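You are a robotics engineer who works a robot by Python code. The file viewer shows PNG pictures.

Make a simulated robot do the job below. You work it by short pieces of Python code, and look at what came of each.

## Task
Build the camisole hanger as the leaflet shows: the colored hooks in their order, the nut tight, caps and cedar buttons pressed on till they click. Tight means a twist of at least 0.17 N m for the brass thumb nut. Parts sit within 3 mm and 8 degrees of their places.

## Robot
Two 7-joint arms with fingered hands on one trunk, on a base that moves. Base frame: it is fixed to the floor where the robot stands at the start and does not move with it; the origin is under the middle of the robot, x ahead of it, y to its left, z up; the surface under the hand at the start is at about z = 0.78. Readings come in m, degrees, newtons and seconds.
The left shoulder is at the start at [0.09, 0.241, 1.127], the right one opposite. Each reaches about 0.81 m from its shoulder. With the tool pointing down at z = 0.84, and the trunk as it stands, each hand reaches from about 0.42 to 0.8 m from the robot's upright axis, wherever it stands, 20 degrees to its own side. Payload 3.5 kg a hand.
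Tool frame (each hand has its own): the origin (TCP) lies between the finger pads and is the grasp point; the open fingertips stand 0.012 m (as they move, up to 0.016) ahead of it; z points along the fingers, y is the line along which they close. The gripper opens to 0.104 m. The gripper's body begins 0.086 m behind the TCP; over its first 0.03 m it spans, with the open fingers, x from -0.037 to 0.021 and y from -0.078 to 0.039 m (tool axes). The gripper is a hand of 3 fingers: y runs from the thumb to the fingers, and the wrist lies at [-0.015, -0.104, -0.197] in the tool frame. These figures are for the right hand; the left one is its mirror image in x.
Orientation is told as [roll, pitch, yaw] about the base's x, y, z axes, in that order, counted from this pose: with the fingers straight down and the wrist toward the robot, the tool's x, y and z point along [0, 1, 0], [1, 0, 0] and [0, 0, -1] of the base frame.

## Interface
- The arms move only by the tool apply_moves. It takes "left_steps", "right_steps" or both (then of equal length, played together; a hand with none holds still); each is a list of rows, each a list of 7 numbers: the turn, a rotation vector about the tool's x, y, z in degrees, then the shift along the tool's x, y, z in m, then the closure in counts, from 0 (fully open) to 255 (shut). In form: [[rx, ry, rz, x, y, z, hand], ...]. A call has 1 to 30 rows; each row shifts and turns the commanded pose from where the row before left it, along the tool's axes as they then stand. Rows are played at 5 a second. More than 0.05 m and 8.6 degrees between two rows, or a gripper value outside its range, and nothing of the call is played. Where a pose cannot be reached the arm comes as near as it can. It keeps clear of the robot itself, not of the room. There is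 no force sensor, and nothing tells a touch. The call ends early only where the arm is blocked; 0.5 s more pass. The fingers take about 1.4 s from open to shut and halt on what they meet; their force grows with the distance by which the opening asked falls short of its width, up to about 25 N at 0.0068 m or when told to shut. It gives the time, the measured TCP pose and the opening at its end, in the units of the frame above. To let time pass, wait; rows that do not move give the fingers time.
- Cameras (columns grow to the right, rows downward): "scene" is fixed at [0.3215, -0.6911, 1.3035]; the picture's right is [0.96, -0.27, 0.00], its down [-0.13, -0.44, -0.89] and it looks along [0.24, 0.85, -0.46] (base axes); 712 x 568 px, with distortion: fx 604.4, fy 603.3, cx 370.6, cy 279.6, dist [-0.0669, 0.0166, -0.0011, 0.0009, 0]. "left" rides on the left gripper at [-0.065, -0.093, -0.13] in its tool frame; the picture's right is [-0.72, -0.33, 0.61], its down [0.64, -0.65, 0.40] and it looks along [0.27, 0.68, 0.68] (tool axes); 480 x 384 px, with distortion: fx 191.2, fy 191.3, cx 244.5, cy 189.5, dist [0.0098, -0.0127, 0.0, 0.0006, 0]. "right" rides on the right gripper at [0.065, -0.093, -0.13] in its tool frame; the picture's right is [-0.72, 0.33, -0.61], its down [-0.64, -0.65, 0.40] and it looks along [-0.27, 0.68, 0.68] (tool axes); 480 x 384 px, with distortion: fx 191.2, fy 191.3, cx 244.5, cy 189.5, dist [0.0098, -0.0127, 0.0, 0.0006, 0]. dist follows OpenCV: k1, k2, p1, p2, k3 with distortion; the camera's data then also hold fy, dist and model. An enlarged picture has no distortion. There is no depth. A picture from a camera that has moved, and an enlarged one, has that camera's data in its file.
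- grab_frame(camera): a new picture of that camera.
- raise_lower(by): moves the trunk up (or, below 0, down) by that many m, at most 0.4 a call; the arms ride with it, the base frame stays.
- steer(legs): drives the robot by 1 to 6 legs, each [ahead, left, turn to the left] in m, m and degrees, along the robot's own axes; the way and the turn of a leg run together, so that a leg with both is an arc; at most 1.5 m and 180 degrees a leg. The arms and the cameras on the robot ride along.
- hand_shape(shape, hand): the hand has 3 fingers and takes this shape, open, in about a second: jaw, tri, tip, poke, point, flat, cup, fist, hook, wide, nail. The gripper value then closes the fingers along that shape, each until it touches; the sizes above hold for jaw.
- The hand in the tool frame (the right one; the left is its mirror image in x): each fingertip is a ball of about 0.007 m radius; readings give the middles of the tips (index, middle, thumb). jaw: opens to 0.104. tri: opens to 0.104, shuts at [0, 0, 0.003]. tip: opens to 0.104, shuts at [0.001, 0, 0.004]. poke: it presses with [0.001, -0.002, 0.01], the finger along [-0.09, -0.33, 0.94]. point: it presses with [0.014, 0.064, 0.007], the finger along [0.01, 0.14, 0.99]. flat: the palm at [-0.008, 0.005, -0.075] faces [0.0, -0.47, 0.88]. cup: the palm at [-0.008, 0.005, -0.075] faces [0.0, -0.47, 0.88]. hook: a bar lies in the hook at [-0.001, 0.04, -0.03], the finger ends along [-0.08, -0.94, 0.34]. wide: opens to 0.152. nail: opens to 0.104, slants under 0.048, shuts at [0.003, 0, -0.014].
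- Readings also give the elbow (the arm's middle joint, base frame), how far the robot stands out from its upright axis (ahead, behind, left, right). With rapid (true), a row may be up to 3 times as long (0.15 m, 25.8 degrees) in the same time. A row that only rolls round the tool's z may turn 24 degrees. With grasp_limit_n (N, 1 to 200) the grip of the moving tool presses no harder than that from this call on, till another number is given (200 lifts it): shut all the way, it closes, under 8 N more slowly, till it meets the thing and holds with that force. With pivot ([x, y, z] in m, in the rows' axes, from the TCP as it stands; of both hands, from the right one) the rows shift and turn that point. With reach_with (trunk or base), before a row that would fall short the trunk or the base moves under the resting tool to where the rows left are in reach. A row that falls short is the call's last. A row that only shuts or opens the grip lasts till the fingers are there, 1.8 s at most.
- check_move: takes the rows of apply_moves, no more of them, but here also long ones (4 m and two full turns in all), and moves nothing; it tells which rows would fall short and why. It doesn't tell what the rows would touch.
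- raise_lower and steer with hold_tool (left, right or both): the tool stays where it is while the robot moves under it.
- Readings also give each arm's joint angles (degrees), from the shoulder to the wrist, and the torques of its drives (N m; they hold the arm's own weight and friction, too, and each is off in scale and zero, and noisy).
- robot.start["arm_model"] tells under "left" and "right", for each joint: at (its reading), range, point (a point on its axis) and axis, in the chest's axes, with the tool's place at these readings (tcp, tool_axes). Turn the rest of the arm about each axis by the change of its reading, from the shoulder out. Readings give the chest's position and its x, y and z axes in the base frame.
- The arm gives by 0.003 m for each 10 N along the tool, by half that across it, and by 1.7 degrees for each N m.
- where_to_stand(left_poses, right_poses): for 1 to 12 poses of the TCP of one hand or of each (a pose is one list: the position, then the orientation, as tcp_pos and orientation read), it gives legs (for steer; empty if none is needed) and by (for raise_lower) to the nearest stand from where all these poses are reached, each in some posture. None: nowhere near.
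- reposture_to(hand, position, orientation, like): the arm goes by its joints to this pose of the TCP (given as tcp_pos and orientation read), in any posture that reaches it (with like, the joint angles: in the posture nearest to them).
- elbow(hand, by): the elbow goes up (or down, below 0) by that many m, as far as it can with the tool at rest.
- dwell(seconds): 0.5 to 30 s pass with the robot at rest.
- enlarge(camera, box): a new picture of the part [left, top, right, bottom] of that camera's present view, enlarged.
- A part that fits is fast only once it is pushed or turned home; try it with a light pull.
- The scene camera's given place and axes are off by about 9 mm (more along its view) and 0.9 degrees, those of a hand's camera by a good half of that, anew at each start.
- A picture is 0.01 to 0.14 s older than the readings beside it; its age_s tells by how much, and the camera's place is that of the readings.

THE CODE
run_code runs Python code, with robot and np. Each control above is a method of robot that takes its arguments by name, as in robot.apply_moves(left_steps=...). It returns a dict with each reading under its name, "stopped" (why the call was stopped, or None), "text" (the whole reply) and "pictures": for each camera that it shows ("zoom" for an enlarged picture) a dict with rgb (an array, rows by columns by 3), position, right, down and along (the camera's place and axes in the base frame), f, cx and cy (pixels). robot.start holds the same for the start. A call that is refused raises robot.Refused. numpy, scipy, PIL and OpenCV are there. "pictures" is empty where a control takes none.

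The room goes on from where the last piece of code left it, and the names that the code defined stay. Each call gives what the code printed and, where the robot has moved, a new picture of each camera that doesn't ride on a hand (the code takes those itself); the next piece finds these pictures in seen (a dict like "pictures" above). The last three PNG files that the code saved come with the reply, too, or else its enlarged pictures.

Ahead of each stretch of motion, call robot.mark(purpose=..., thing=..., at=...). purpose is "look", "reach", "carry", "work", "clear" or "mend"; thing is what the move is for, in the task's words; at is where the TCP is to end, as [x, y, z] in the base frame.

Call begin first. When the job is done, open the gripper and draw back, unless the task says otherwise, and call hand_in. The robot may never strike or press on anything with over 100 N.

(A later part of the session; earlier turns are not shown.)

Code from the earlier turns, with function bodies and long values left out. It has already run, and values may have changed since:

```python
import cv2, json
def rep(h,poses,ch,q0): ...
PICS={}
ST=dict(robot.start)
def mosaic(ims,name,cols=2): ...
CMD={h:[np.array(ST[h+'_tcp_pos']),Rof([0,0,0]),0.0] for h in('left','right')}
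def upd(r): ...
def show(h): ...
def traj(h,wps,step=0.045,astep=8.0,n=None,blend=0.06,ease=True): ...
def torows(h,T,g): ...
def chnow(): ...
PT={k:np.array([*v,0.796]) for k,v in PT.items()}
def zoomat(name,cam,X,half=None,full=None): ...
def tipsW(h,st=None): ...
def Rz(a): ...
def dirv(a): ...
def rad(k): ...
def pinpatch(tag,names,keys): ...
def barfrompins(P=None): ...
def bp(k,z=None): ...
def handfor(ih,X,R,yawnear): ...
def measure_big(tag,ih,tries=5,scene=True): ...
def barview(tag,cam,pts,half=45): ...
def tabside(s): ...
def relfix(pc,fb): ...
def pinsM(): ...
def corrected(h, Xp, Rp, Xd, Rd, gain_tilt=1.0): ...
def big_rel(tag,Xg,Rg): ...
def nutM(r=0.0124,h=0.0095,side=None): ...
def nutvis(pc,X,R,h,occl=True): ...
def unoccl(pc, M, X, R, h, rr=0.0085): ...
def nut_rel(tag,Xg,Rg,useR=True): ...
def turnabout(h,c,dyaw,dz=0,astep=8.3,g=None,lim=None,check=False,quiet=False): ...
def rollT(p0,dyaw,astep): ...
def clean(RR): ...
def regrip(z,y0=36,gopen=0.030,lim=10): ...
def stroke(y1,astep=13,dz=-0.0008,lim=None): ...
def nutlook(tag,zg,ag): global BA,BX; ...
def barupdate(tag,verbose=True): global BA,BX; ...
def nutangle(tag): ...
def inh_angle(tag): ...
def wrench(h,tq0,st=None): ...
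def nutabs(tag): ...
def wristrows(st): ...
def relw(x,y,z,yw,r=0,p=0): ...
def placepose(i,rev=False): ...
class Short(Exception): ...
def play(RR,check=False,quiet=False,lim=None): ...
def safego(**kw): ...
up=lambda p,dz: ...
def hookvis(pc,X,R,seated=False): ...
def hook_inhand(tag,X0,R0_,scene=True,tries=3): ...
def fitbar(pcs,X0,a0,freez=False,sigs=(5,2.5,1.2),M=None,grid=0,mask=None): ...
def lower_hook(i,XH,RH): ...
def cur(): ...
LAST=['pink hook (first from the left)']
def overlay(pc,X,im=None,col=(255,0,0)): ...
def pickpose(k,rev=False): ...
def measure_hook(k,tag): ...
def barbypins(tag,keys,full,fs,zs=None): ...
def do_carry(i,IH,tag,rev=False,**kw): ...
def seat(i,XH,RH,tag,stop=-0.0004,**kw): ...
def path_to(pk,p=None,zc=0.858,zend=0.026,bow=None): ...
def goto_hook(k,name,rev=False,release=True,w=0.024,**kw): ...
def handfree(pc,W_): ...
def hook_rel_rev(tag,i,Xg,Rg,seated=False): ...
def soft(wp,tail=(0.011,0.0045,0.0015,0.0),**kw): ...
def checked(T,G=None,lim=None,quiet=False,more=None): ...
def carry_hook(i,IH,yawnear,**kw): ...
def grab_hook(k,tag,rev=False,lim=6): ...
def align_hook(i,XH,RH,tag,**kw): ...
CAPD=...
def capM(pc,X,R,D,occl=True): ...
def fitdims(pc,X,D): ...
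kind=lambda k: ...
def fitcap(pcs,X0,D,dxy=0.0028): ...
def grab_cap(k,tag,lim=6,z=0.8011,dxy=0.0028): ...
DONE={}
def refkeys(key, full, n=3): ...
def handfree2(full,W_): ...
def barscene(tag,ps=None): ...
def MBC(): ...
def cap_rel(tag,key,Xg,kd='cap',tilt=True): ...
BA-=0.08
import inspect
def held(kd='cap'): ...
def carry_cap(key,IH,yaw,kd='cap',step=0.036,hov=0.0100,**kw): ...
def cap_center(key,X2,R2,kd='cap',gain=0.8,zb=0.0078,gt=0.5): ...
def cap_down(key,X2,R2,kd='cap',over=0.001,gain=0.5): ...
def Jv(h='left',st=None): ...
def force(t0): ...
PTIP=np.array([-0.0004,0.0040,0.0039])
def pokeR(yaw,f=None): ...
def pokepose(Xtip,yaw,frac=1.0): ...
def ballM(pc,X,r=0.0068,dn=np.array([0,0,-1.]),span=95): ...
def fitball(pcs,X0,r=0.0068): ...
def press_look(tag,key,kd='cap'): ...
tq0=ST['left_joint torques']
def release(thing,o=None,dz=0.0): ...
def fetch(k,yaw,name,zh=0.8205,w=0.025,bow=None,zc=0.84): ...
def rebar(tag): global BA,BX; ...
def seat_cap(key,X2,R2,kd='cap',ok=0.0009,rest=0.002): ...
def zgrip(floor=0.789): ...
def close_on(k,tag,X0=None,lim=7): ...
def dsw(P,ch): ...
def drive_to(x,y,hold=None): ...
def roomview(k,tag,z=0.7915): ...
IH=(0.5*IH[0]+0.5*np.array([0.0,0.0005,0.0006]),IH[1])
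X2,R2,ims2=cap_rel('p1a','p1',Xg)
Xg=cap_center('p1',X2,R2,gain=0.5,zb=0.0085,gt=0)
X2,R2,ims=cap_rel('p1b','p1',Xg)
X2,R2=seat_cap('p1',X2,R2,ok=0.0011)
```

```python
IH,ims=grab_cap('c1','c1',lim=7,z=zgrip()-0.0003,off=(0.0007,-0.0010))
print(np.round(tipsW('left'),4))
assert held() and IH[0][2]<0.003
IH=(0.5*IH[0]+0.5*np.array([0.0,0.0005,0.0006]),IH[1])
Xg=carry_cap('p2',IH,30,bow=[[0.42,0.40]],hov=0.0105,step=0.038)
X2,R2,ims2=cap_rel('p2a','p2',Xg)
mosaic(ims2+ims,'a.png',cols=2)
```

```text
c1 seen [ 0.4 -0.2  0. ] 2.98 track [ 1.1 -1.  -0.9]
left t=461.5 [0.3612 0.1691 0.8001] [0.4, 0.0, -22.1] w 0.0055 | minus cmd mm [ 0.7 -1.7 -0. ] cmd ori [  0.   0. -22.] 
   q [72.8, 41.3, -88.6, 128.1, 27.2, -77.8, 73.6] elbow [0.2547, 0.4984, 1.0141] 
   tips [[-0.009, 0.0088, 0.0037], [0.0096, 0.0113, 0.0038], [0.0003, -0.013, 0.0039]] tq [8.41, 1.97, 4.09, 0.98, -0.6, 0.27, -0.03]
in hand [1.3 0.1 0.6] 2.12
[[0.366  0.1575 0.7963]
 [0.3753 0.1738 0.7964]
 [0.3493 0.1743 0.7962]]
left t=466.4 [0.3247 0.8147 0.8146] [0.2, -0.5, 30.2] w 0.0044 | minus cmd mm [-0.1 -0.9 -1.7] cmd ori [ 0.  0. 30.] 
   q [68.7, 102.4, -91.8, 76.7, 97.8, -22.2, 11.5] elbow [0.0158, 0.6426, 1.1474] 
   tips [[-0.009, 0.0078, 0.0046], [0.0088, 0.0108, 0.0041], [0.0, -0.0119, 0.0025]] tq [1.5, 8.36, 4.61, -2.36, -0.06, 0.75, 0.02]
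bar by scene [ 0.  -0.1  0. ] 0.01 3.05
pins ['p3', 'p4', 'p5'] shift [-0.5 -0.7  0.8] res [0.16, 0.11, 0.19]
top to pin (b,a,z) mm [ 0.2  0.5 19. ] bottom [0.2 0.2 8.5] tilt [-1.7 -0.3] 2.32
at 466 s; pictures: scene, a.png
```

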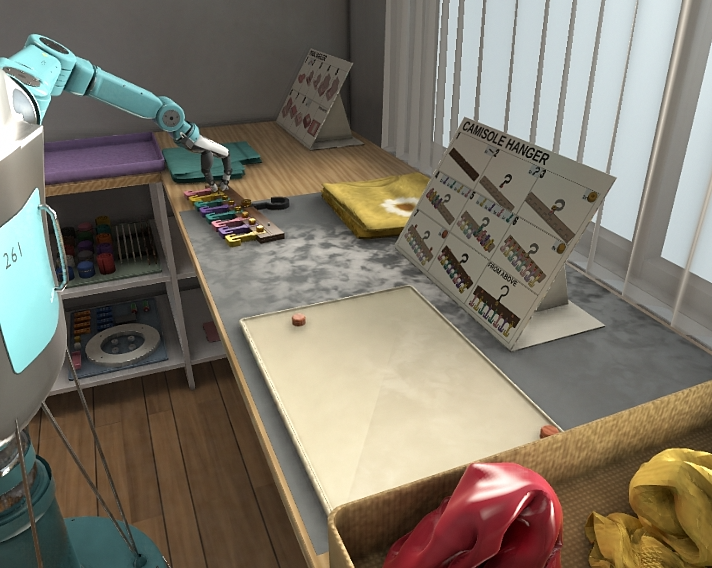

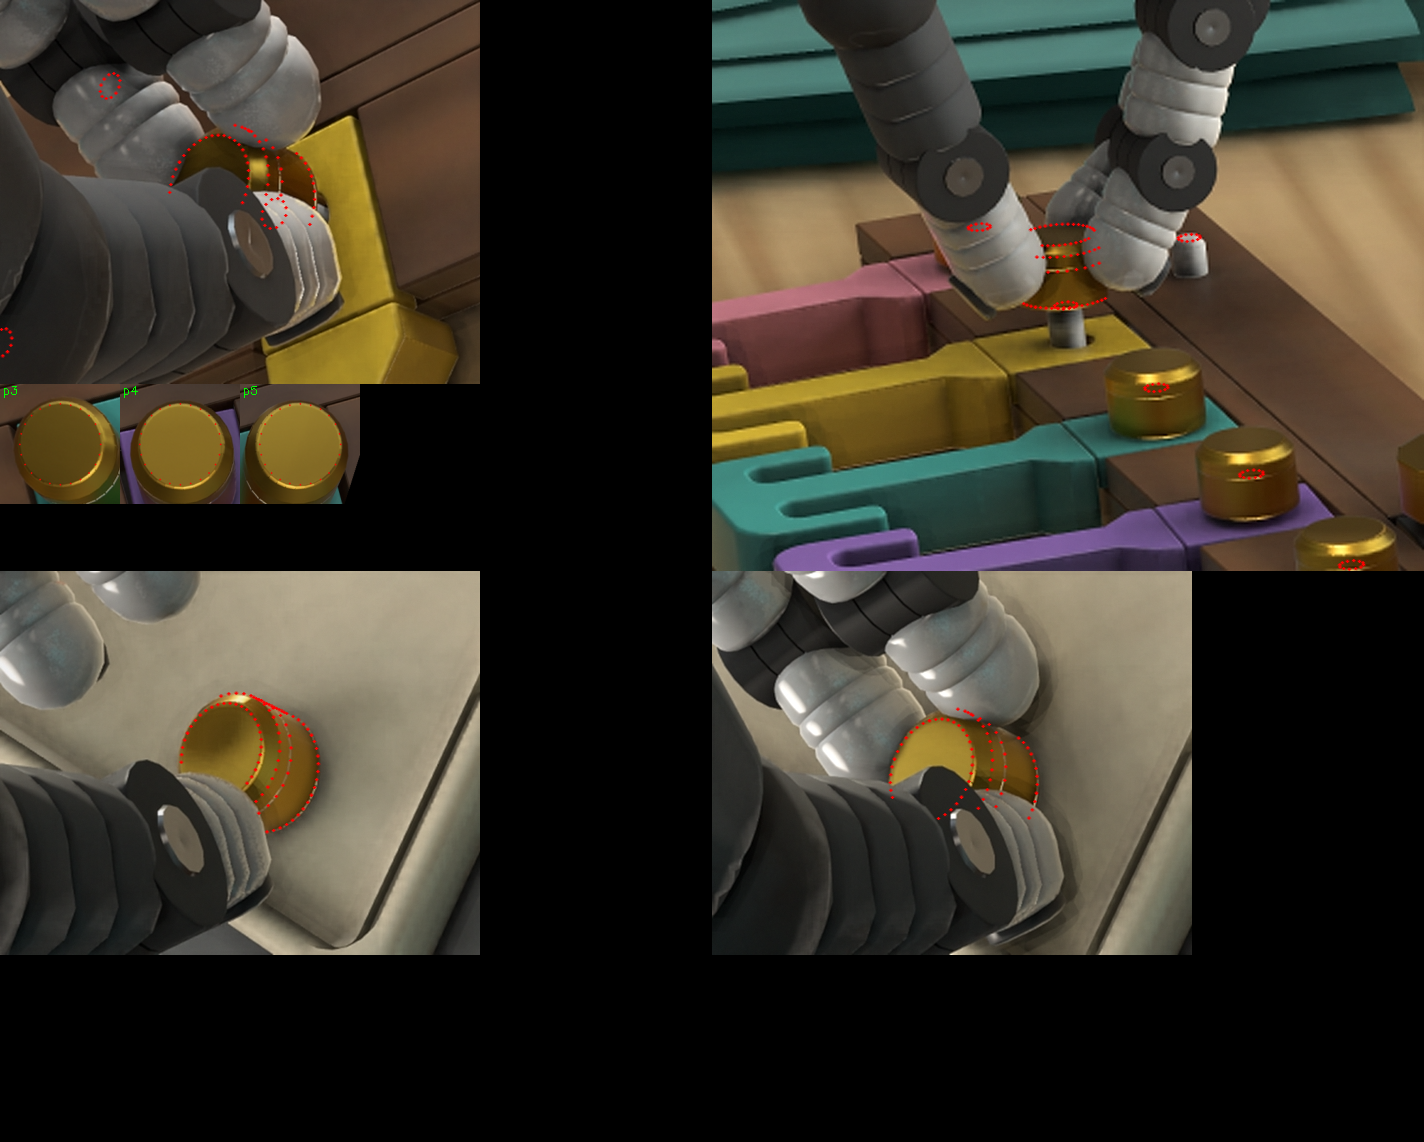

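```python
X2,R2=seat_cap('p2',X2,R2,ok=0.0011)
```

```text
left t=467.4 [0.3245 0.8132 0.8092] [-0.1, -0.1, 30.2] w 0.0046 | minus cmd mm [-0.2 -2.3  0.1] cmd ori [ 0.  0. 30.] 
   q [68.7, 101.6, -92.8, 75.8, 99.7, -21.6, 10.1] elbow [0.0197, 0.6463, 1.1443] 
   tips [[-0.0083, 0.0069, 0.004], [0.0088, 0.0108, 0.0041], [0.0, -0.0119, 0.0025]] tq [1.58, 8.9, 4.71, -2.01, -0.13, 0.59, 0.02]
bar by scene [ 0.  -0.1  0. ] 0.0 2.92
pins ['p3', 'p4', 'p5'] shift [-0.8  0.   1.2] res [0.2, 0.15, 0.23]
top to pin (b,a,z) mm [ 0.2  0.2 12.5] bottom [0.  0.2 2. ] tilt [-0.5  1. ] 2.44
at 467 s; pictures: scene, a.png
```

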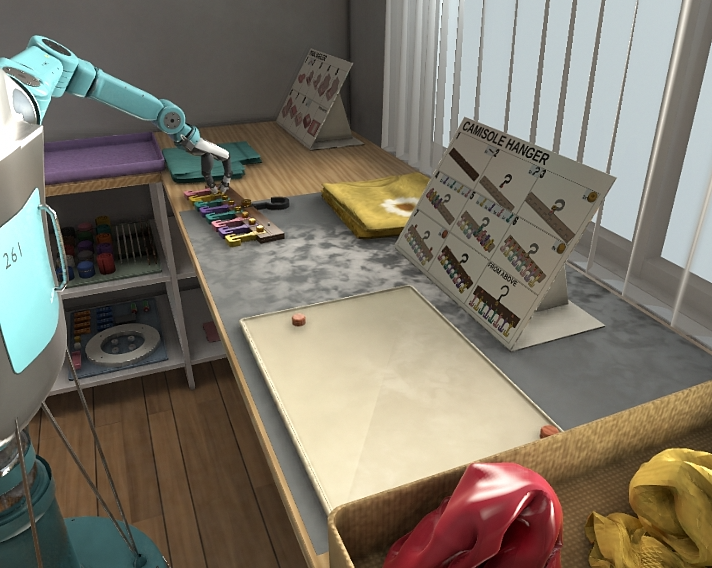

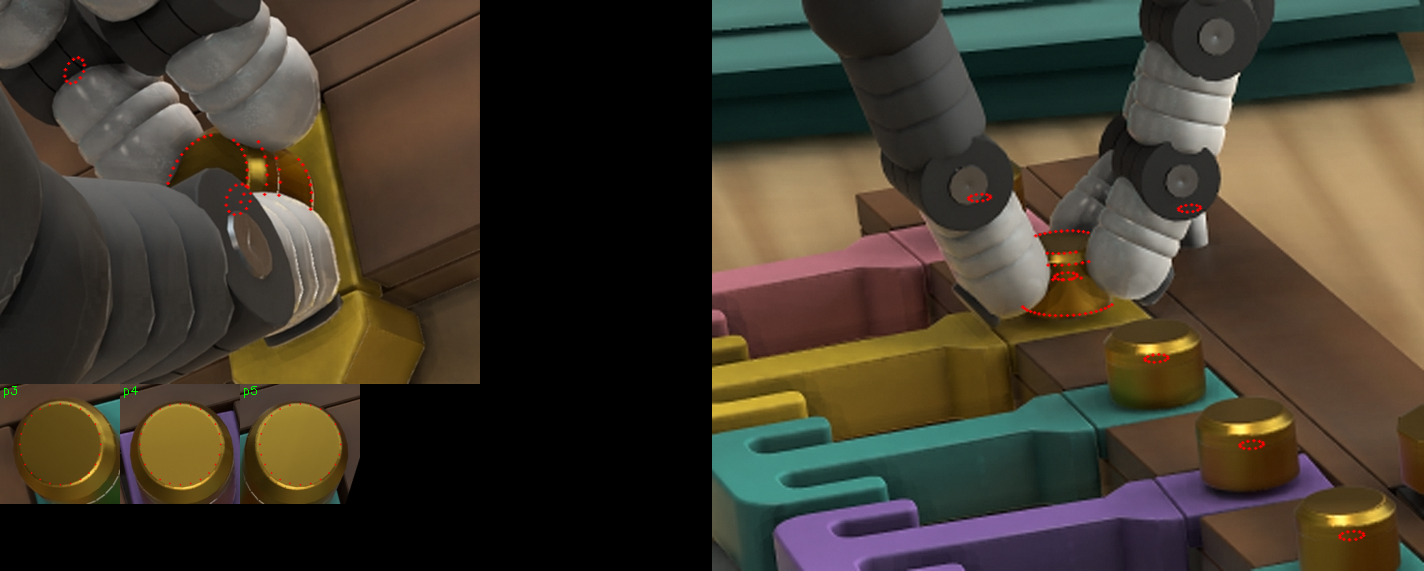

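```python
DONE['p2']=0.0125
release('brass cap (second hook)')
robot.mark(purpose='work',thing='press brass cap home (first hook)',at=[*map(float,bp('p1',0.02))])
p=cur();h=np.r_[bp('p1')[:2]*0.35+bp('p2')[:2]*0.65,0.833,0,0,32]
play({'left':torows('left',np.array([p+(h-p)*np.array([0.3,0.3,0.75,1,1,0.5]),h]),None)},quiet=True)
upd(robot.hand_shape(shape='poke',hand='left'));CMD['left'][2]=0
def over(key,yaw,kd='cap',gap=0.005,rest=0.002):
    global PTIP
    PTIP=0.5*np.array(ST['left_fingertips'][0])+0.5*np.array([-0.0015,0.001,0.0035])
    H=pokepose(bp(key,CAPD[kd]['h']+rest+0.0068+gap),yaw);c=cur();zt=max(c[2],H[2]+0.007)
    m=c+(H-c)*0.85;m[2]=zt
    T=traj('left',[m,H],step=0.03,blend=0.01);checked(T,quiet=True,lim=200,more=up(H,-0.01))
def tip_rel(tag,key,kd='cap',rest=0.002):
    D=CAPD[kd];Xc=bp(key,D['h']+rest);X2,R2,ims=cap_rel(tag,key,Xc,kd)
    pcs=LASTPCS;Xt0=tipsW('left')[0];Xt1,s=fitball(pcs,Xt0)
    print('tip by readings',np.round((Xt0-Xc)@Rz(BA)*1000,1),'seen',np.round((Xt1-Xc)@Rz(BA)*1000,1),round(s,2))
    D_=[overlay(pc,np.vstack([ballM(pc,Xt1)[0],capM(pc,X2,R2,D)[0]@R2.T+X2])) for pc in pcs]
    return X2,R2,Xt1,D_
src=inspect.getsource(cap_rel).replace("    pcs=[relfix(pr,fb),relfix(ps,fs)];","    global LASTPCS\n    LASTPCS=pcs=[relfix(pr,fb),relfix(ps,fs)];")
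exec(src)
over('p1',35);show('left')
X2,R2,Xt1,ims=tip_rel('p1p','p1');mosaic(ims,'a.png',cols=2)
```

```text
left t=473.2 [0.3053 0.86   0.8228] [-2.8, -17.0, 35.4] w 0.0 | minus cmd mm [-1.6 -0.8  1.1] cmd ori [ -3.  -16.9  35.4] 
   q [75.1, 105.5, -108.5, 76.0, 101.0, 3.6, 13.0] elbow [-0.0066, 0.6406, 1.1455] 
   tips [[-0.0016, 0.0017, 0.0029], [0.0092, -0.0039, -0.0468], [-0.0061, -0.0026, -0.0412]] tq [0.36, 7.62, 4.84, -2.27, 0.11, 0.76, -0.04]
bar by scene [ 0. -0.  0.] 0.01 3.26
pins ['q1', 'p2', 'p3'] shift [-0.5 -0.5  0. ] res [0.25, 0.38, 0.17]
top to pin (b,a,z) mm [-0.3 -1.  12.7] bottom [-0.5 -1.   2.2] tilt [-0.4  1. ] 3.38
tip by readings [-4.  -1.5 13.4] seen [-4.  -4.6 13.8] 3.63
at 473 s; pictures: scene, a.png
```

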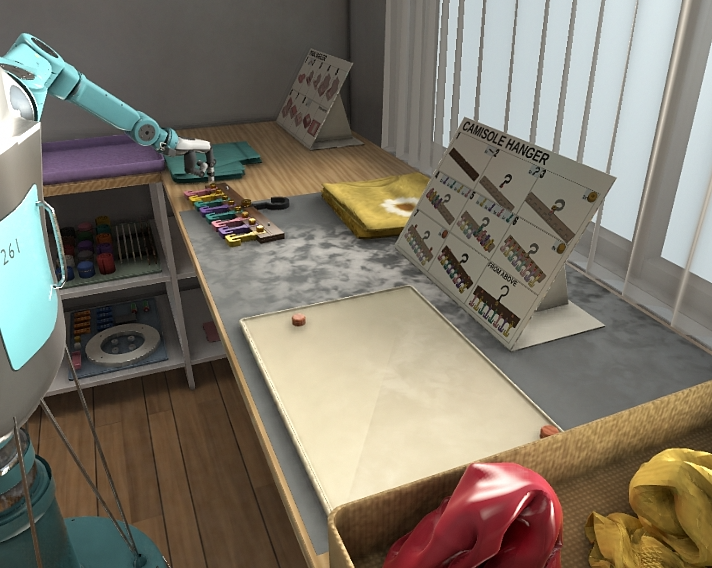

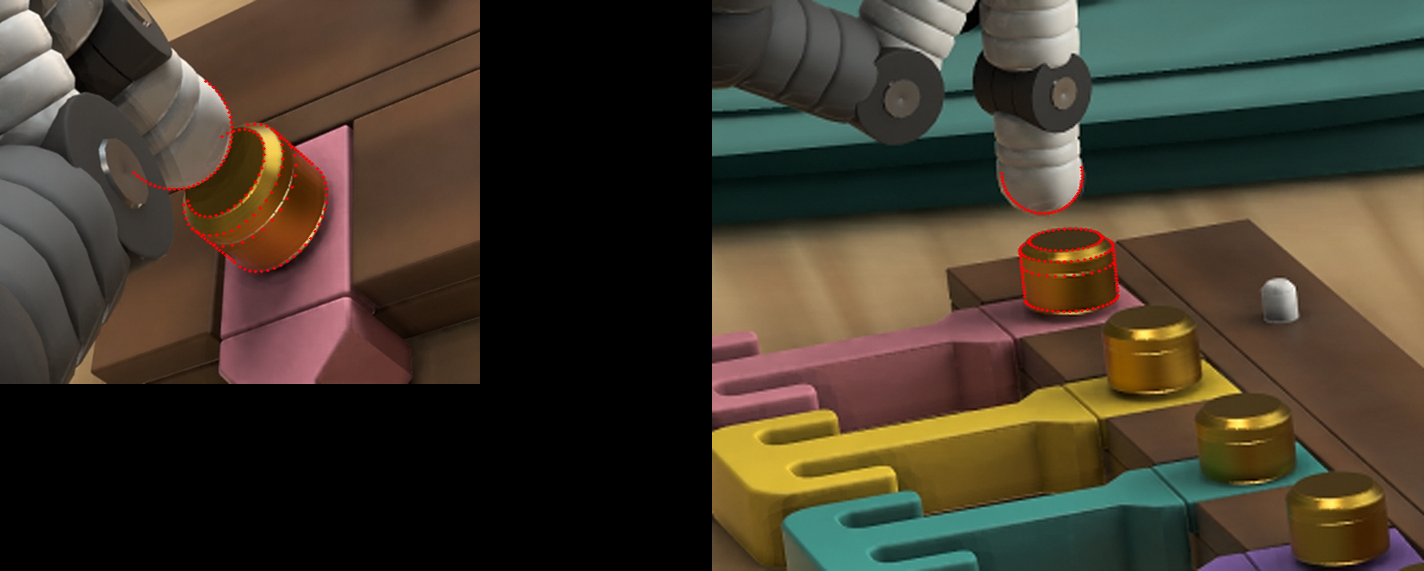

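```python
def press(key,X2,Xt1,kd='cap',depth=0.023,w=0.6,rest=0.002):
    global tq0
    D=CAPD[kd];tq0=ST['left_joint torques'];Xt=w*Xt1+(1-w)*tipsW('left')[0];Xt[2]=Xt1[2]
    tgt=bp(key,D['h']+rest+0.0068);tgt[:2]+=0.6*(X2-tgt)[:2];d=tgt-Xt
    p=cur();p[:2]+=0.9*d[:2];zc=0.5*(ST['left_tcp_pos'][2]+p[2])+d[2];u=dirv(p[5])[:2]
    zs=[zc+0.0035,zc+0.001,zc-0.003,zc-0.009,zc-0.015,zc-0.020,zc-depth]
    T=np.array([np.r_[p[:2]-u*0.0015*max(0,zc-z)/depth,z,p[3:]] for z in zs])
    play({'left':torows('left',T,None)},tol=0.035,quiet=True)
    F=force(tq0);print(key,'F',F,'gave mm',round((ST['left_tcp_pos'][2]-CMD['left'][0][2])*1000,1),'tip',np.round((tipsW('left')[0]-bp(key,D['h']))@Rz(BA)*1000,1),ST['left_fingertips'][0])
    im=zoomat(key+'pressed','scene',bp(key,0.008),20)['rgb']
    play({'left':torows('left',np.array([np.r_[p[:2],zc+z,p[3:]] for z in(-0.016,-0.006,0.003,0.008)]),None)},quiet=True)
    X3,R3,ims=cap_rel(key+'after',key,bp(key,D['h']+0.001),kd)
    top=(X3-bp(key,0))[2];DONE[key]=float(top)
    return top,[im,ims[1]]
top,ims=press('p1',X2,Xt1);mosaic(ims,'a.png',cols=2)
```

```text
p1 F [  3.2   4.4 -39. ] gave mm 20.3 tip [ 1.6 -0.3  4.5] [-0.0021, -0.0004, 0.003]
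bar by scene [-0. -0.  0.] 0.02 3.21
pins ['q1', 'p2', 'p3'] shift [-0.4 -1.   0.1] res [0.22, 0.4, 0.22]
top to pin (b,a,z) mm [-0.4 -0.7 11.5] bottom [-0.5 -0.7  1. ] tilt [-0.3  0.4] 3.3
at 476 s; pictures: scene, a.png
```

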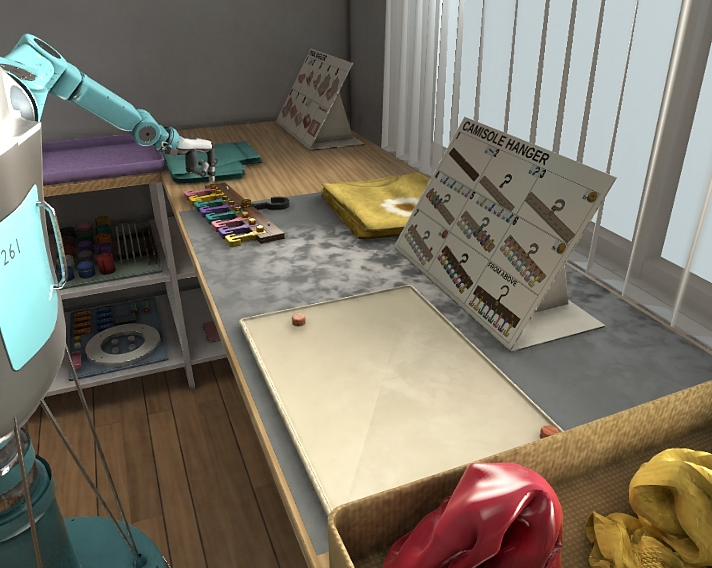

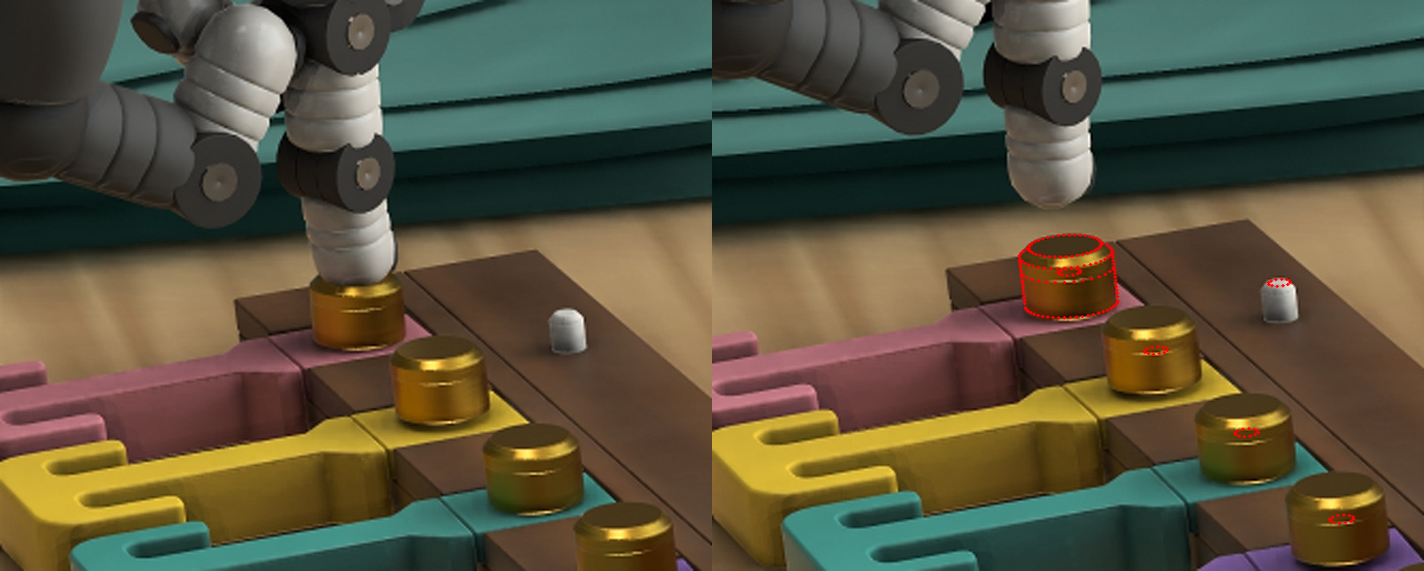

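```python
NAMES=dict(p1='first',p2='second',p3='third',p4='fourth',p5='fifth',p6='sixth',p7='seventh',p8='eighth')
DROP={'p3':1.25,'p1':1.2}
def press_one(key,yaw,kd='cap',depth=0.023,rest=0.002):
    robot.mark(purpose='work',thing=('press brass cap home (%s hook)'%NAMES[key]) if kd=='cap' else 'press cedar button home (%s)'%('left' if key=='q1' else 'right'),at=[*map(float,bp(key,0.02))])
    over(key,yaw,kd,rest=rest);X2,R2,Xt1,ims=tip_rel(key+'p',key,kd,rest)
    if np.linalg.norm((Xt1-tipsW('left')[0])[:2])>0.005 or np.linalg.norm((Xt1-bp(key))[:2])>0.009: mosaic(ims,'a.png',cols=2);raise Short('tip unsure')
    top,im2=press(key,X2,Xt1,kd,depth,rest=rest);DROP[key]=round(((X2-bp(key,0))[2]-top)*1000,2);print(key,'went down by',DROP[key],'q',ST['left_joint angles'])
    return [ims[1],im2[1]]
A_=press_one('p2',30)
B_=press_one('p4',22) if DROP['p2']>0.7 else []
mosaic(A_+B_,'a.png',cols=2)
```

```text
bar by scene [-0.  -0.1  0. ] 0.02 3.24
pins ['p3', 'p4', 'p5'] shift [-0.8  0.3 -0.7] res [0.28, 0.12, 0.19]
top to pin (b,a,z) mm [-0.4  0.3 12.4] bottom [-0.7  0.2  1.9] tilt [-0.9  1. ] 3.09
tip by readings [ 1.7 -2.7 12.7] seen [ 0.2 -1.2 14.1] 3.34
p2 F [ -0.6   3.5 -33.4] gave mm 21.0 tip [-2.1 -0.9  4.7] [-0.0024, -0.0016, 0.0032]
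bar by scene [-0.  0.  0.] 0.01 3.21
pins ['p3', 'p4', 'p5'] shift [-0.8 -0.3  0.8] res [0.17, 0.06, 0.13]
top to pin (b,a,z) mm [ 0.1 -0.  11.3] bottom [-0.1 -0.1  0.8] tilt [-0.7  0.8] 3.01
p2 went down by 1.16 q [56.2, 106.9, -94.5, 85.0, 117.6, 9.1, -1.3]
bar by scene [-0. -0.  0.] 0.01 2.9
pins ['p5', 'p6', 'q2'] shift [0.3 0.2 0.1] res [0.18, 0.25, 0.07]
top to pin (b,a,z) mm [-0.7 -0.1 12.4] bottom [-0.9 -0.3  1.9] tilt [-1.1  1.1] 3.26
tip by readings [ 0.5 -2.9 13. ] seen [-1.  -2.4 13.1] 2.9
p4 F [  1.8   1.  -34. ] gave mm 18.6 tip [-1.3  0.6  4.5] [-0.0014, -0.0015, 0.0019]
bar by scene [0. 0. 0.] 0.01 2.89
pins ['p5', 'p6', 'q2'] shift [-0.3 -1.3 -0.7] res [0.3, 0.19, 0.1]
top to pin (b,a,z) mm [-0.3 -0.3 11.3] bottom [-0.2 -0.3  0.8] tilt [ 0.4 -0.3] 3.18
p4 went down by 1.09 q [35.7, 108.9, -77.5, 100.8, 135.7, 18.4, -19.9]
at 485 s; pictures: scene, a.png
```

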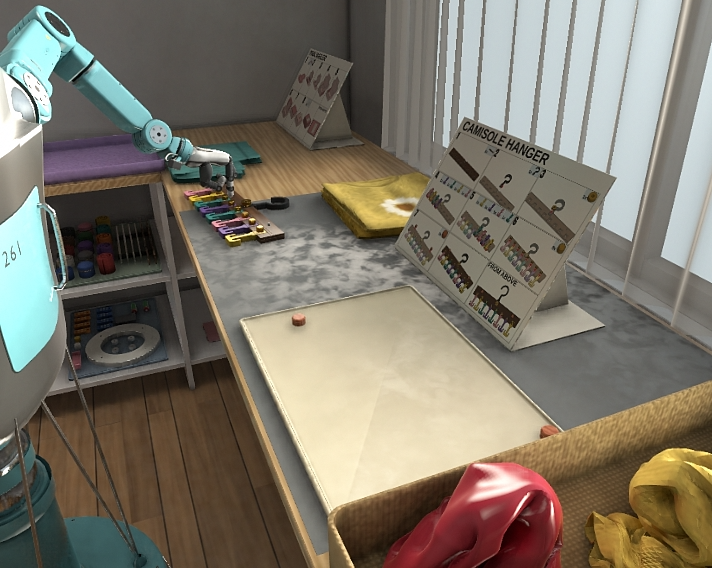

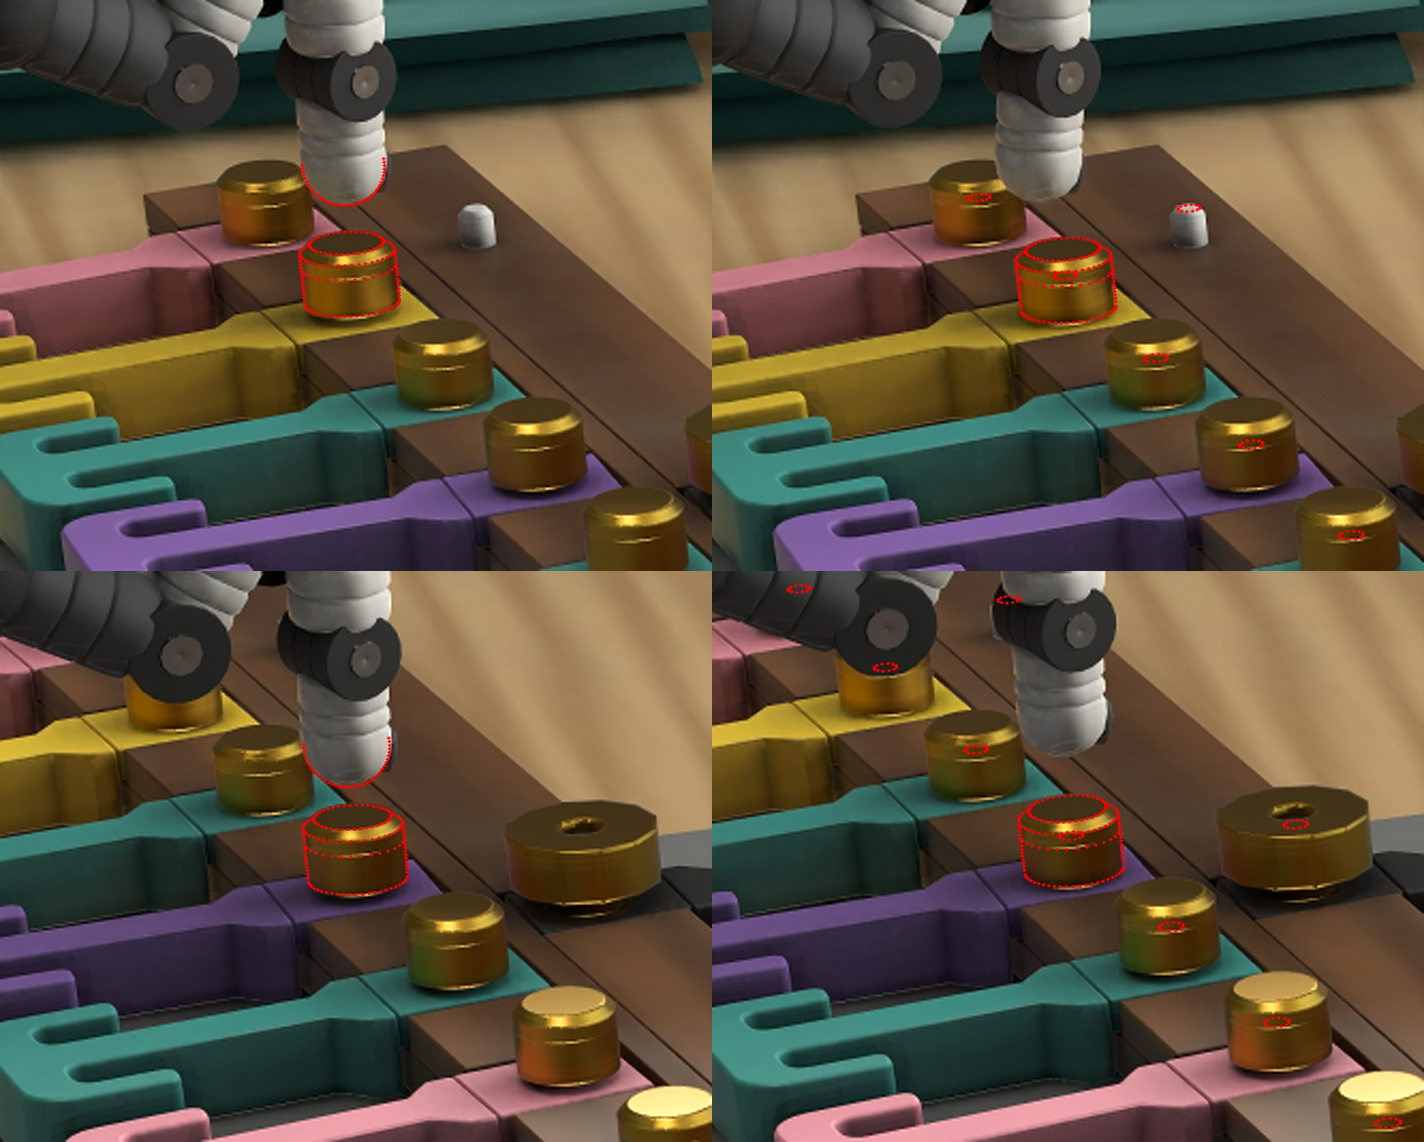

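```python
ch=chnow();q0=ST['left_joint angles']
for ys in [(18,12,6,0),(10,0,-10,-20),(5,-10,-25,-35),(35,45,50,50)]:
    P_=[pokepose(bp(k,0.024),y) for k,y in zip(('p5','p6','p7','p8'),ys)]
    print(ys);rep('left',P_,ch,q0)
    T=traj('left',P_+[[0.45,0.35,0.84,0,0,ys[-1]/2],[*PT['b1'][:2],0.82,0,0,0]],step=0.04,blend=0.005,ease=False)
    play({'left':torows('left',T,None)},check=True)
```

```text
(18, 12, 6, 0)
[  0.362   0.679   0.822  -2.997 -16.87   18.445] [ -1. 115. -53. 107. 132.  31.  -6.] err 0.000 marg 32 [0.08 0.62 1.23]
[  0.375   0.633   0.822  -2.997 -16.87   12.445] [ -4. 115. -47. 111. 133.  32. -12.] err 0.000 marg 31 [0.09 0.62 1.23]
[  0.389   0.587   0.822  -2.997 -16.87    6.445] [ -9. 116. -39. 115. 135.  32. -17.] err 0.000 marg 29 [0.11 0.62 1.23]
[  0.402   0.541   0.822  -2.997 -16.87    0.445] [-16. 117. -30. 118. 138.  32. -22.] err 0.000 marg 26 [0.12 0.61 1.23]
15 rows left hand would fall short: row 8, 9, 10, 11, 12, 13, 14, 15 (row 8: joint 2, 5 at its end (1 is at the shoulder); short by 0.012 m and 1.0 degrees; another posture of the arm reaches the last pose; with reach_with the robot looks for a place from which the rows are in reach)
(10, 0, -10, -20)
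[  0.363   0.68    0.822  -2.997 -16.87   10.445] [ 16. 110. -63. 102. 111.  22.   2.] err 0.000 marg 37 [0.05 0.63 1.21]
[  0.376   0.634   0.822  -2.997 -16.87    0.445] [ 24. 108. -64. 104.  99.  16.   4.] err 0.000 marg 39 [0.04 0.64 1.2 ]
[  0.389   0.587   0.822  -2.997 -16.87   -9.555] [ 29. 104. -63. 105.  77.  11.  17.] err 0.000 marg 39 [0.04 0.64 1.18]
[  0.403   0.541   0.822  -2.997 -16.87  -19.555] [ 16. 102. -48. 106.  51.  10.  39.] err 0.000 marg 38 [0.06 0.64 1.17]
16 rows every row is in reach
(5, -10, -25, -35)
[  0.363   0.68    0.822  -2.997 -16.87    5.445] [ 25. 108. -69.  99.  91.  19.  16.] err 0.000 marg 39 [0.04 0.64 1.2 ]
[  0.376   0.634   0.822  -2.997 -16.87   -9.555] [ 20. 106. -61.  97.  58.  21.  39.] err 0.000 marg 41 [0.05 0.64 1.19]
[  0.39    0.587   0.822  -2.997 -16.87  -24.555] [ 12. 103. -49.  95.  30.  25.  58.] err 0.000 marg 44 [0.06 0.64 1.18]
[  0.403   0.541   0.822  -2.997 -16.87  -34.555] [  7.  99. -36.  95.   6.  26.  74.] err 0.000 marg 48 [0.07 0.64 1.16]
18 rows every row is in reach
(35, 45, 50, 50)
[  0.362   0.679   0.822  -2.997 -16.87   35.445] [-19. 123. -40. 114. 162.  44. -11.] err 0.000 marg 2 [0.14 0.6  1.25]
[  0.375   0.632   0.822  -2.997 -16.87   45.445] [-42. 147. -37. 119. 164.  54.  25.] err 0.034 marg 0 [0.25 0.5  1.26]
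[  0.387   0.586   0.822  -2.997 -16.87   50.445] [-40. 147. -35. 123. 164.  54.  26.] err 0.074 marg 0 [0.24 0.5  1.26]
[  0.4     0.54    0.822  -2.997 -16.87   50.445] [-40. 147. -32. 125. 164.  56.  24.] err 0.097 marg 0 [0.24 0.5  1.27]
16 rows left hand would fall short: row 3, 4, 5, 6, 9, 10, 11, 13, 14, 15, 16 (row 3: joint 5 at its end (1 is at the shoulder); short by 0.031 m and 7.0 degrees; another posture of the arm reaches the last pose; with reach_with the robot looks for a place from which the rows are in reach)
at 485 s; pictures: scene
```

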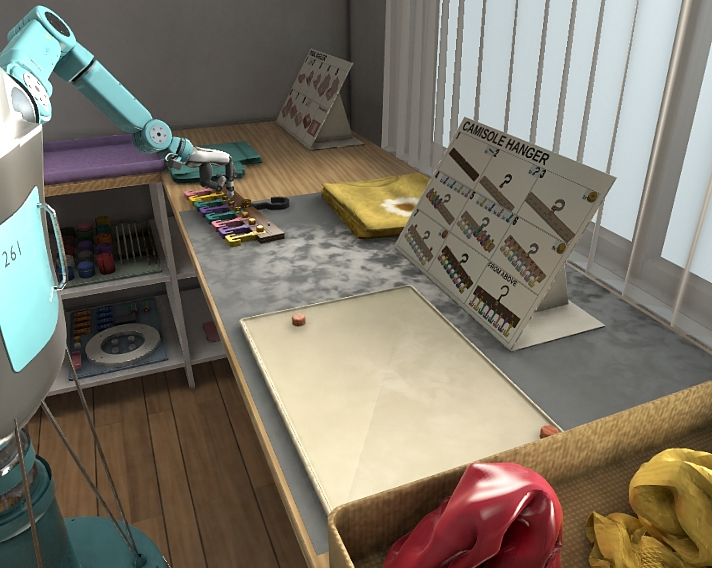

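```python
A_=press_one('p5',8,depth=0.024)
B_=press_one('p6',-3,depth=0.024) if DROP['p5']>0.7 else []
mosaic(A_+B_,'a.png',cols=2)
```

```text
bar by scene [ 0.1 -0.   0. ] -0.0 2.69
pins ['p6', 'q2', 'p3'] shift [-0.6 -0.8  0.1] res [0.15, 0.08, 0.12]
top to pin (b,a,z) mm [-0.6  0.  12.5] bottom [-0.5  0.1  2. ] tilt [ 0.6 -0.1] 3.21
tip by readings [-2.4 -3.4 12.3] seen [-2.4 -3.3 13.1] 2.98
p5 F [  5.4   3.9 -39.4] gave mm 22.5 tip [ 1.3 -0.   6.4] [-0.002, -0.0008, 0.0025]
bar by scene [0.1 0.  0. ] 0.0 2.69
pins ['p6', 'q2', 'p3'] shift [-0.9 -0.3 -0.4] res [0.18, 0.08, 0.14]
top to pin (b,a,z) mm [ 0.1  0.1 12.5] bottom [0.2 0.2 2. ] tilt [ 1.  -0.4] 3.34
p5 went down by -0.02 q [55.7, 107.5, -89.1, 101.4, 108.1, 8.5, -7.1]
at 489 s; pictures: scene, a.png
```

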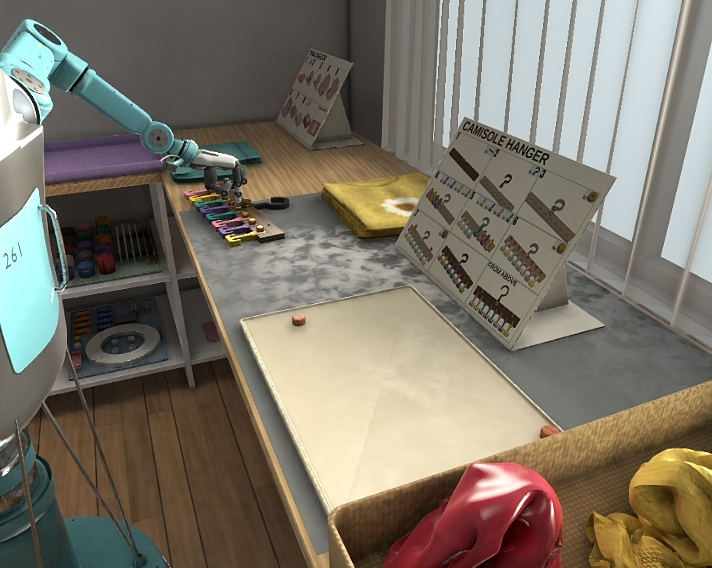

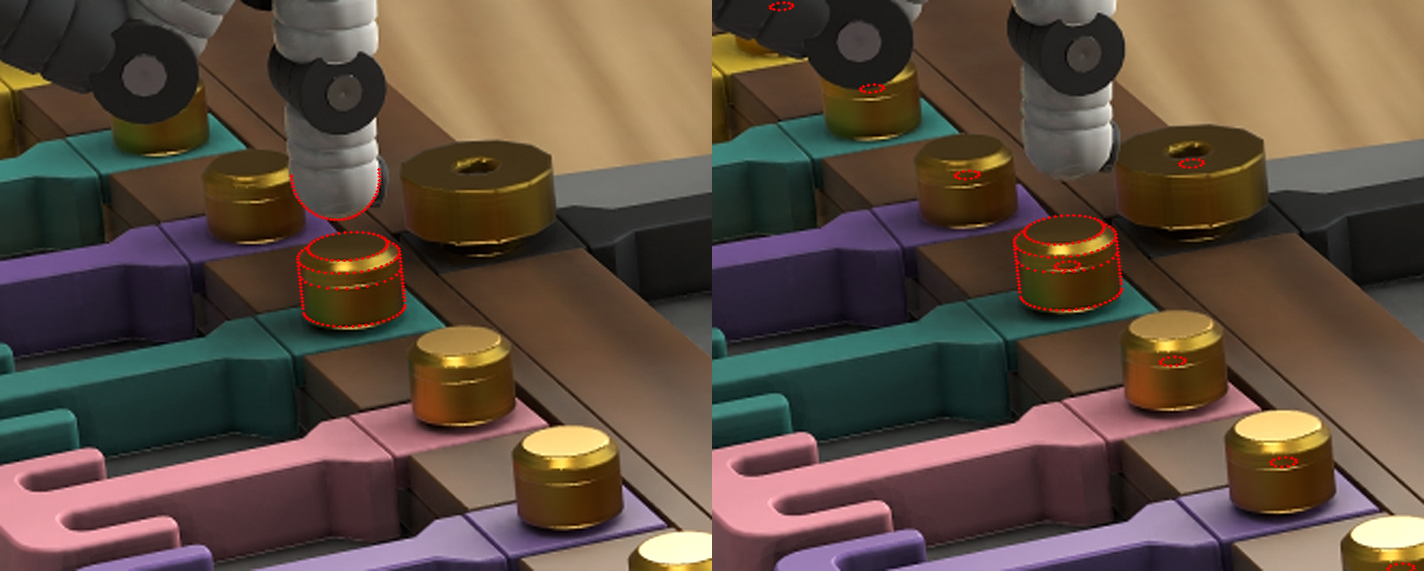

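```python
ims=[]
for k in('p1','p2','p4','p5'):
    im=PICS[k+'pressed']['rgb'];ims.append(cv2.resize(im[180:400,240:470],None,fx=3,fy=3,interpolation=cv2.INTER_CUBIC))
mosaic(ims,'a.png',cols=2)
X2,R2,Xt1,ims=tip_rel('p5p2','p5')
```

```text
bar by scene [0.1 0.  0. ] 0.0 2.69
pins ['p6', 'q2', 'p3'] shift [-0.9 -0.3 -0.4] res [0.18, 0.08, 0.14]
top to pin (b,a,z) mm [ 0.1  0.1 12.5] bottom [0.2 0.2 2. ] tilt [ 1.  -0.4] 3.29
tip by readings [ 3.4  0.2 14.1] seen [ 2.7  1.3 14.5] 2.34
at 489 s; pictures: a.png
```

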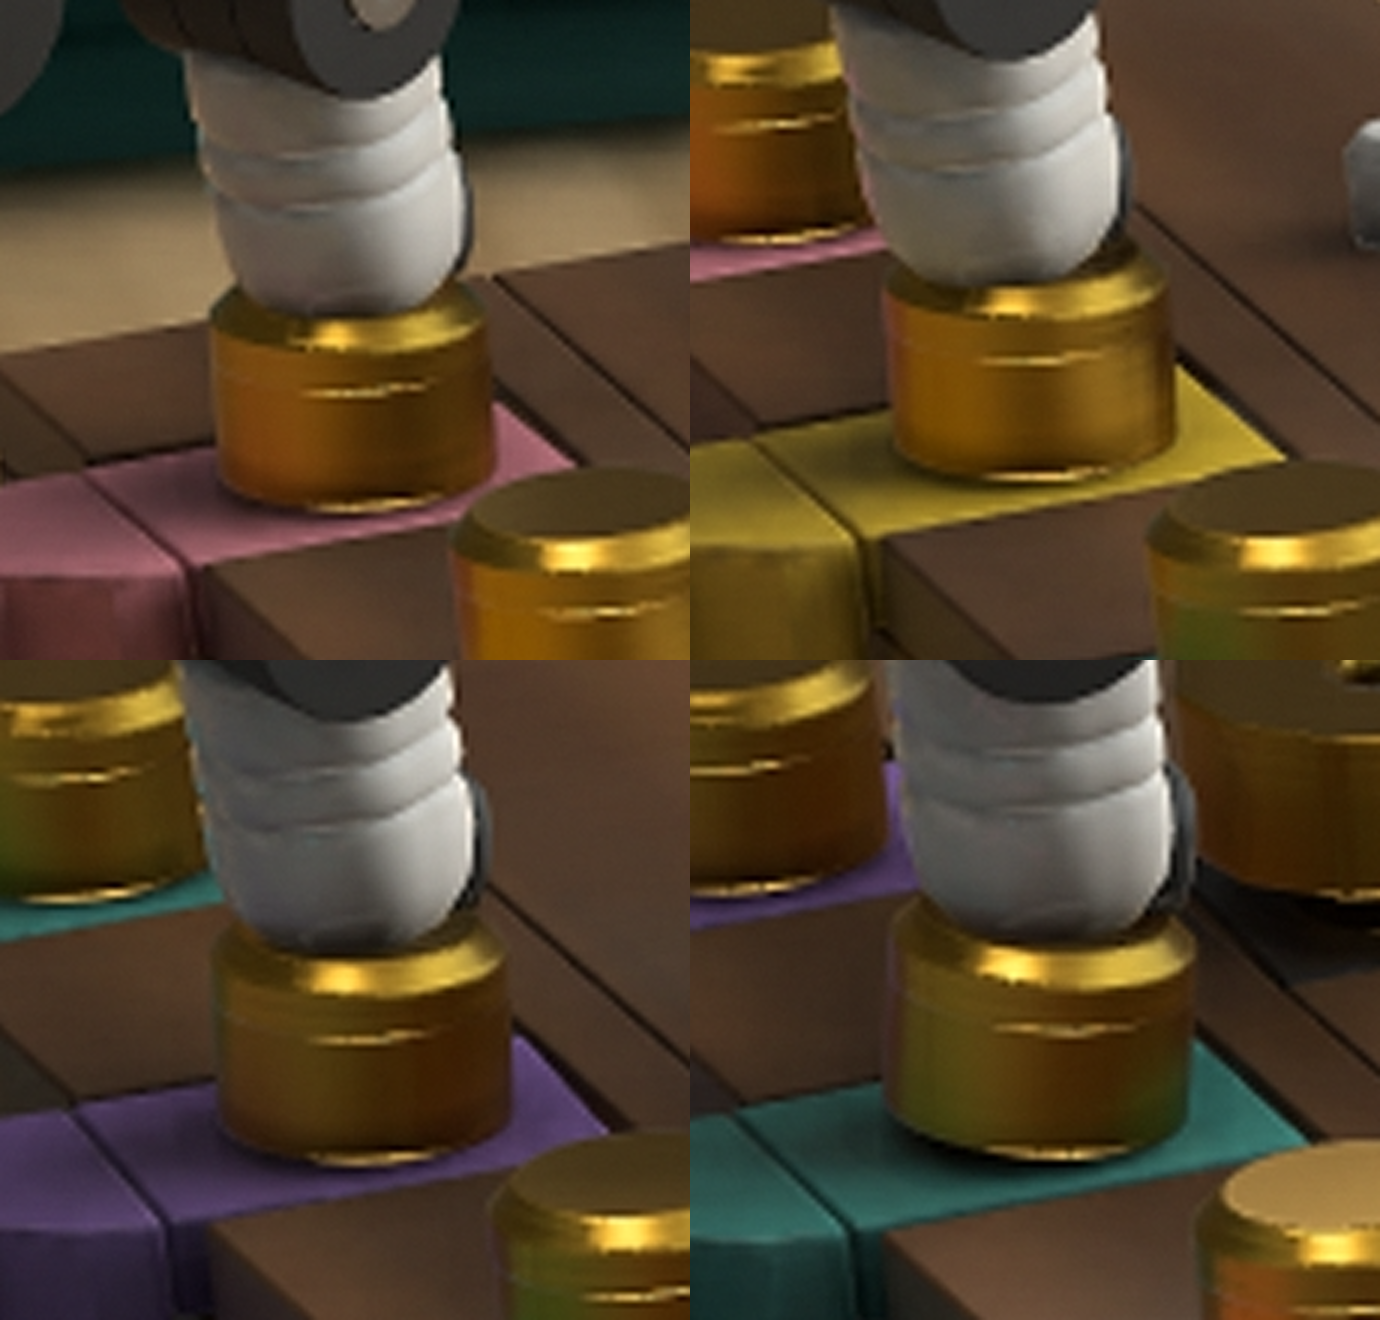

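```python
src=inspect.getsource(press).replace("rest=0.002):","rest=0.002,back=0.0014):").replace("d=tgt-Xt\n","tgt-=back*dirv(cur()[5]);d=tgt-Xt\n")
exec(src)
top,ims=press('p5',X2,Xt1,depth=0.023);DROP['p5']=round(((X2-bp('p5',0))[2]-top)*1000,2);print(DROP);mosaic(ims,'a.png',cols=2)
```

```text
p5 F [  1.6   0.9 -32.7] gave mm 20.0 tip [-2.2  0.2  4.7] [-0.0024, 0.0002, 0.0034]
bar by scene [0.2 0.2 0. ] 0.0 2.71
pins ['p6', 'q2', 'p3'] shift [-1.5 -0.7 -0.6] res [0.11, 0.08, 0.04]
top to pin (b,a,z) mm [-0.2 -0.1 11.3] bottom [-0.2  0.1  0.8] tilt [0.8 0.2] 3.26
{'p3': 1.25, 'p1': 1.2, 'p2': np.float64(1.16), 'p4': np.float64(1.09), 'p5': np.float64(1.26)}
at 492 s; pictures: scene, a.png
```

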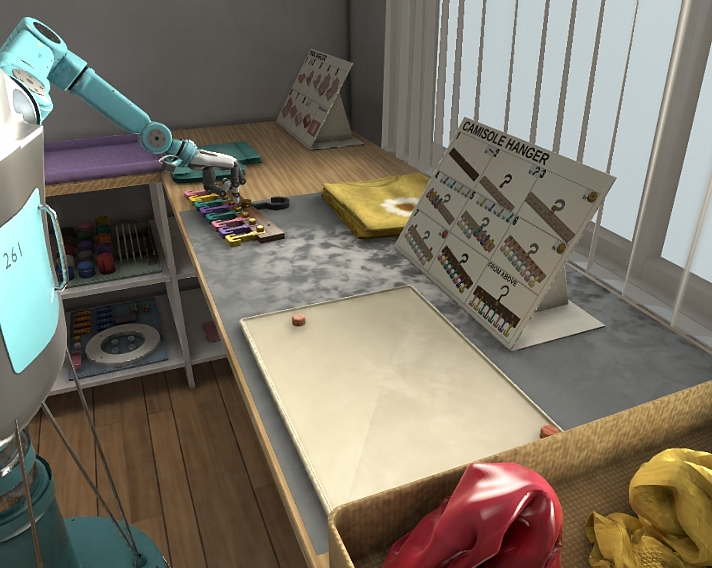

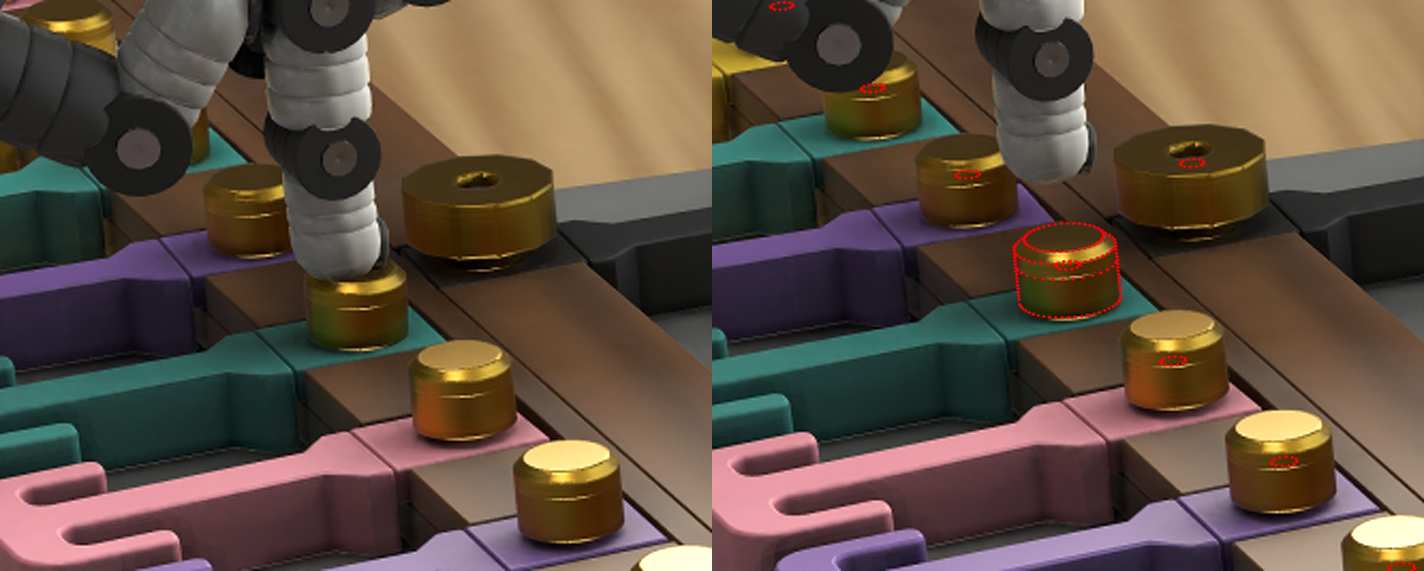

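```python
A_=press_one('p6',-3)
B_=press_one('p7',-13) if DROP['p6']>0.7 else []
mosaic(A_+B_,'a.png',cols=2)
```

```text
bar by scene [0.2 0.2 0. ] 0.04 2.61
pins ['q2', 'p7', 'p4'] shift [ 1.  -0.8 -0.4] res [0.19, 0.19, 0.06]
top to pin (b,a,z) mm [ 0.3 -0.1 12.5] bottom [ 0.4 -0.   2. ] tilt [ 0.6 -0.1] 3.62
tip by readings [-1.4 -1.5 13.3] seen [-1.2 -1.  13.8] 2.76
p6 F [  3.   -1.8 -33.3] gave mm 21.8 tip [-1.2 -0.6  6.8] [-0.0021, -0.0017, 0.0018]
bar by scene [0.3 0.1 0. ] 0.06 2.48
pins ['q2', 'p7', 'p4'] shift [-0.2 -1.1 -0.4] res [0.19, 0.21, 0.03]
top to pin (b,a,z) mm [-0.2 -0.1 11.3] bottom [-0.1 -0.   0.8] tilt [ 0.5 -0.1] 3.35
p6 went down by 1.15 q [49.6, 105.8, -82.3, 103.1, 73.0, 8.6, 22.6]
bar by scene [ 0.3 -0.   0. ] 0.09 2.52
pins ['q2', 'p6', 'p8'] shift [0.3 0.5 1.2] res [0.19, 0.03, 0.21]
top to pin (b,a,z) mm [-0.4  0.2 12.5] bottom [-0.3  0.3  2. ] tilt [ 0.5 -0.4] 3.95
tip by readings [-0.7 -1.1 13.9] seen [-0.3  0.6 13.2] 2.14
p7 F [  0.2  -1.5 -33.2] gave mm 20.2 tip [-0.3 -1.7  5.4] [-0.0019, 0.0003, 0.0029]
bar by scene [ 0.3 -0.   0. ] 0.08 2.41
pins ['p6', 'p8', 'p5'] shift [-0.5  0.   0.4] res [0.12, 0.13, 0.05]
top to pin (b,a,z) mm [-0.1  0.1 11.3] bottom [-0.2  0.1  0.8] tilt [0.2 0.4] 3.74
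p7 went down by 1.23 q [36.5, 104.0, -69.1, 105.0, 56.9, 10.3, 34.7]
at 502 s; pictures: scene, a.png
```

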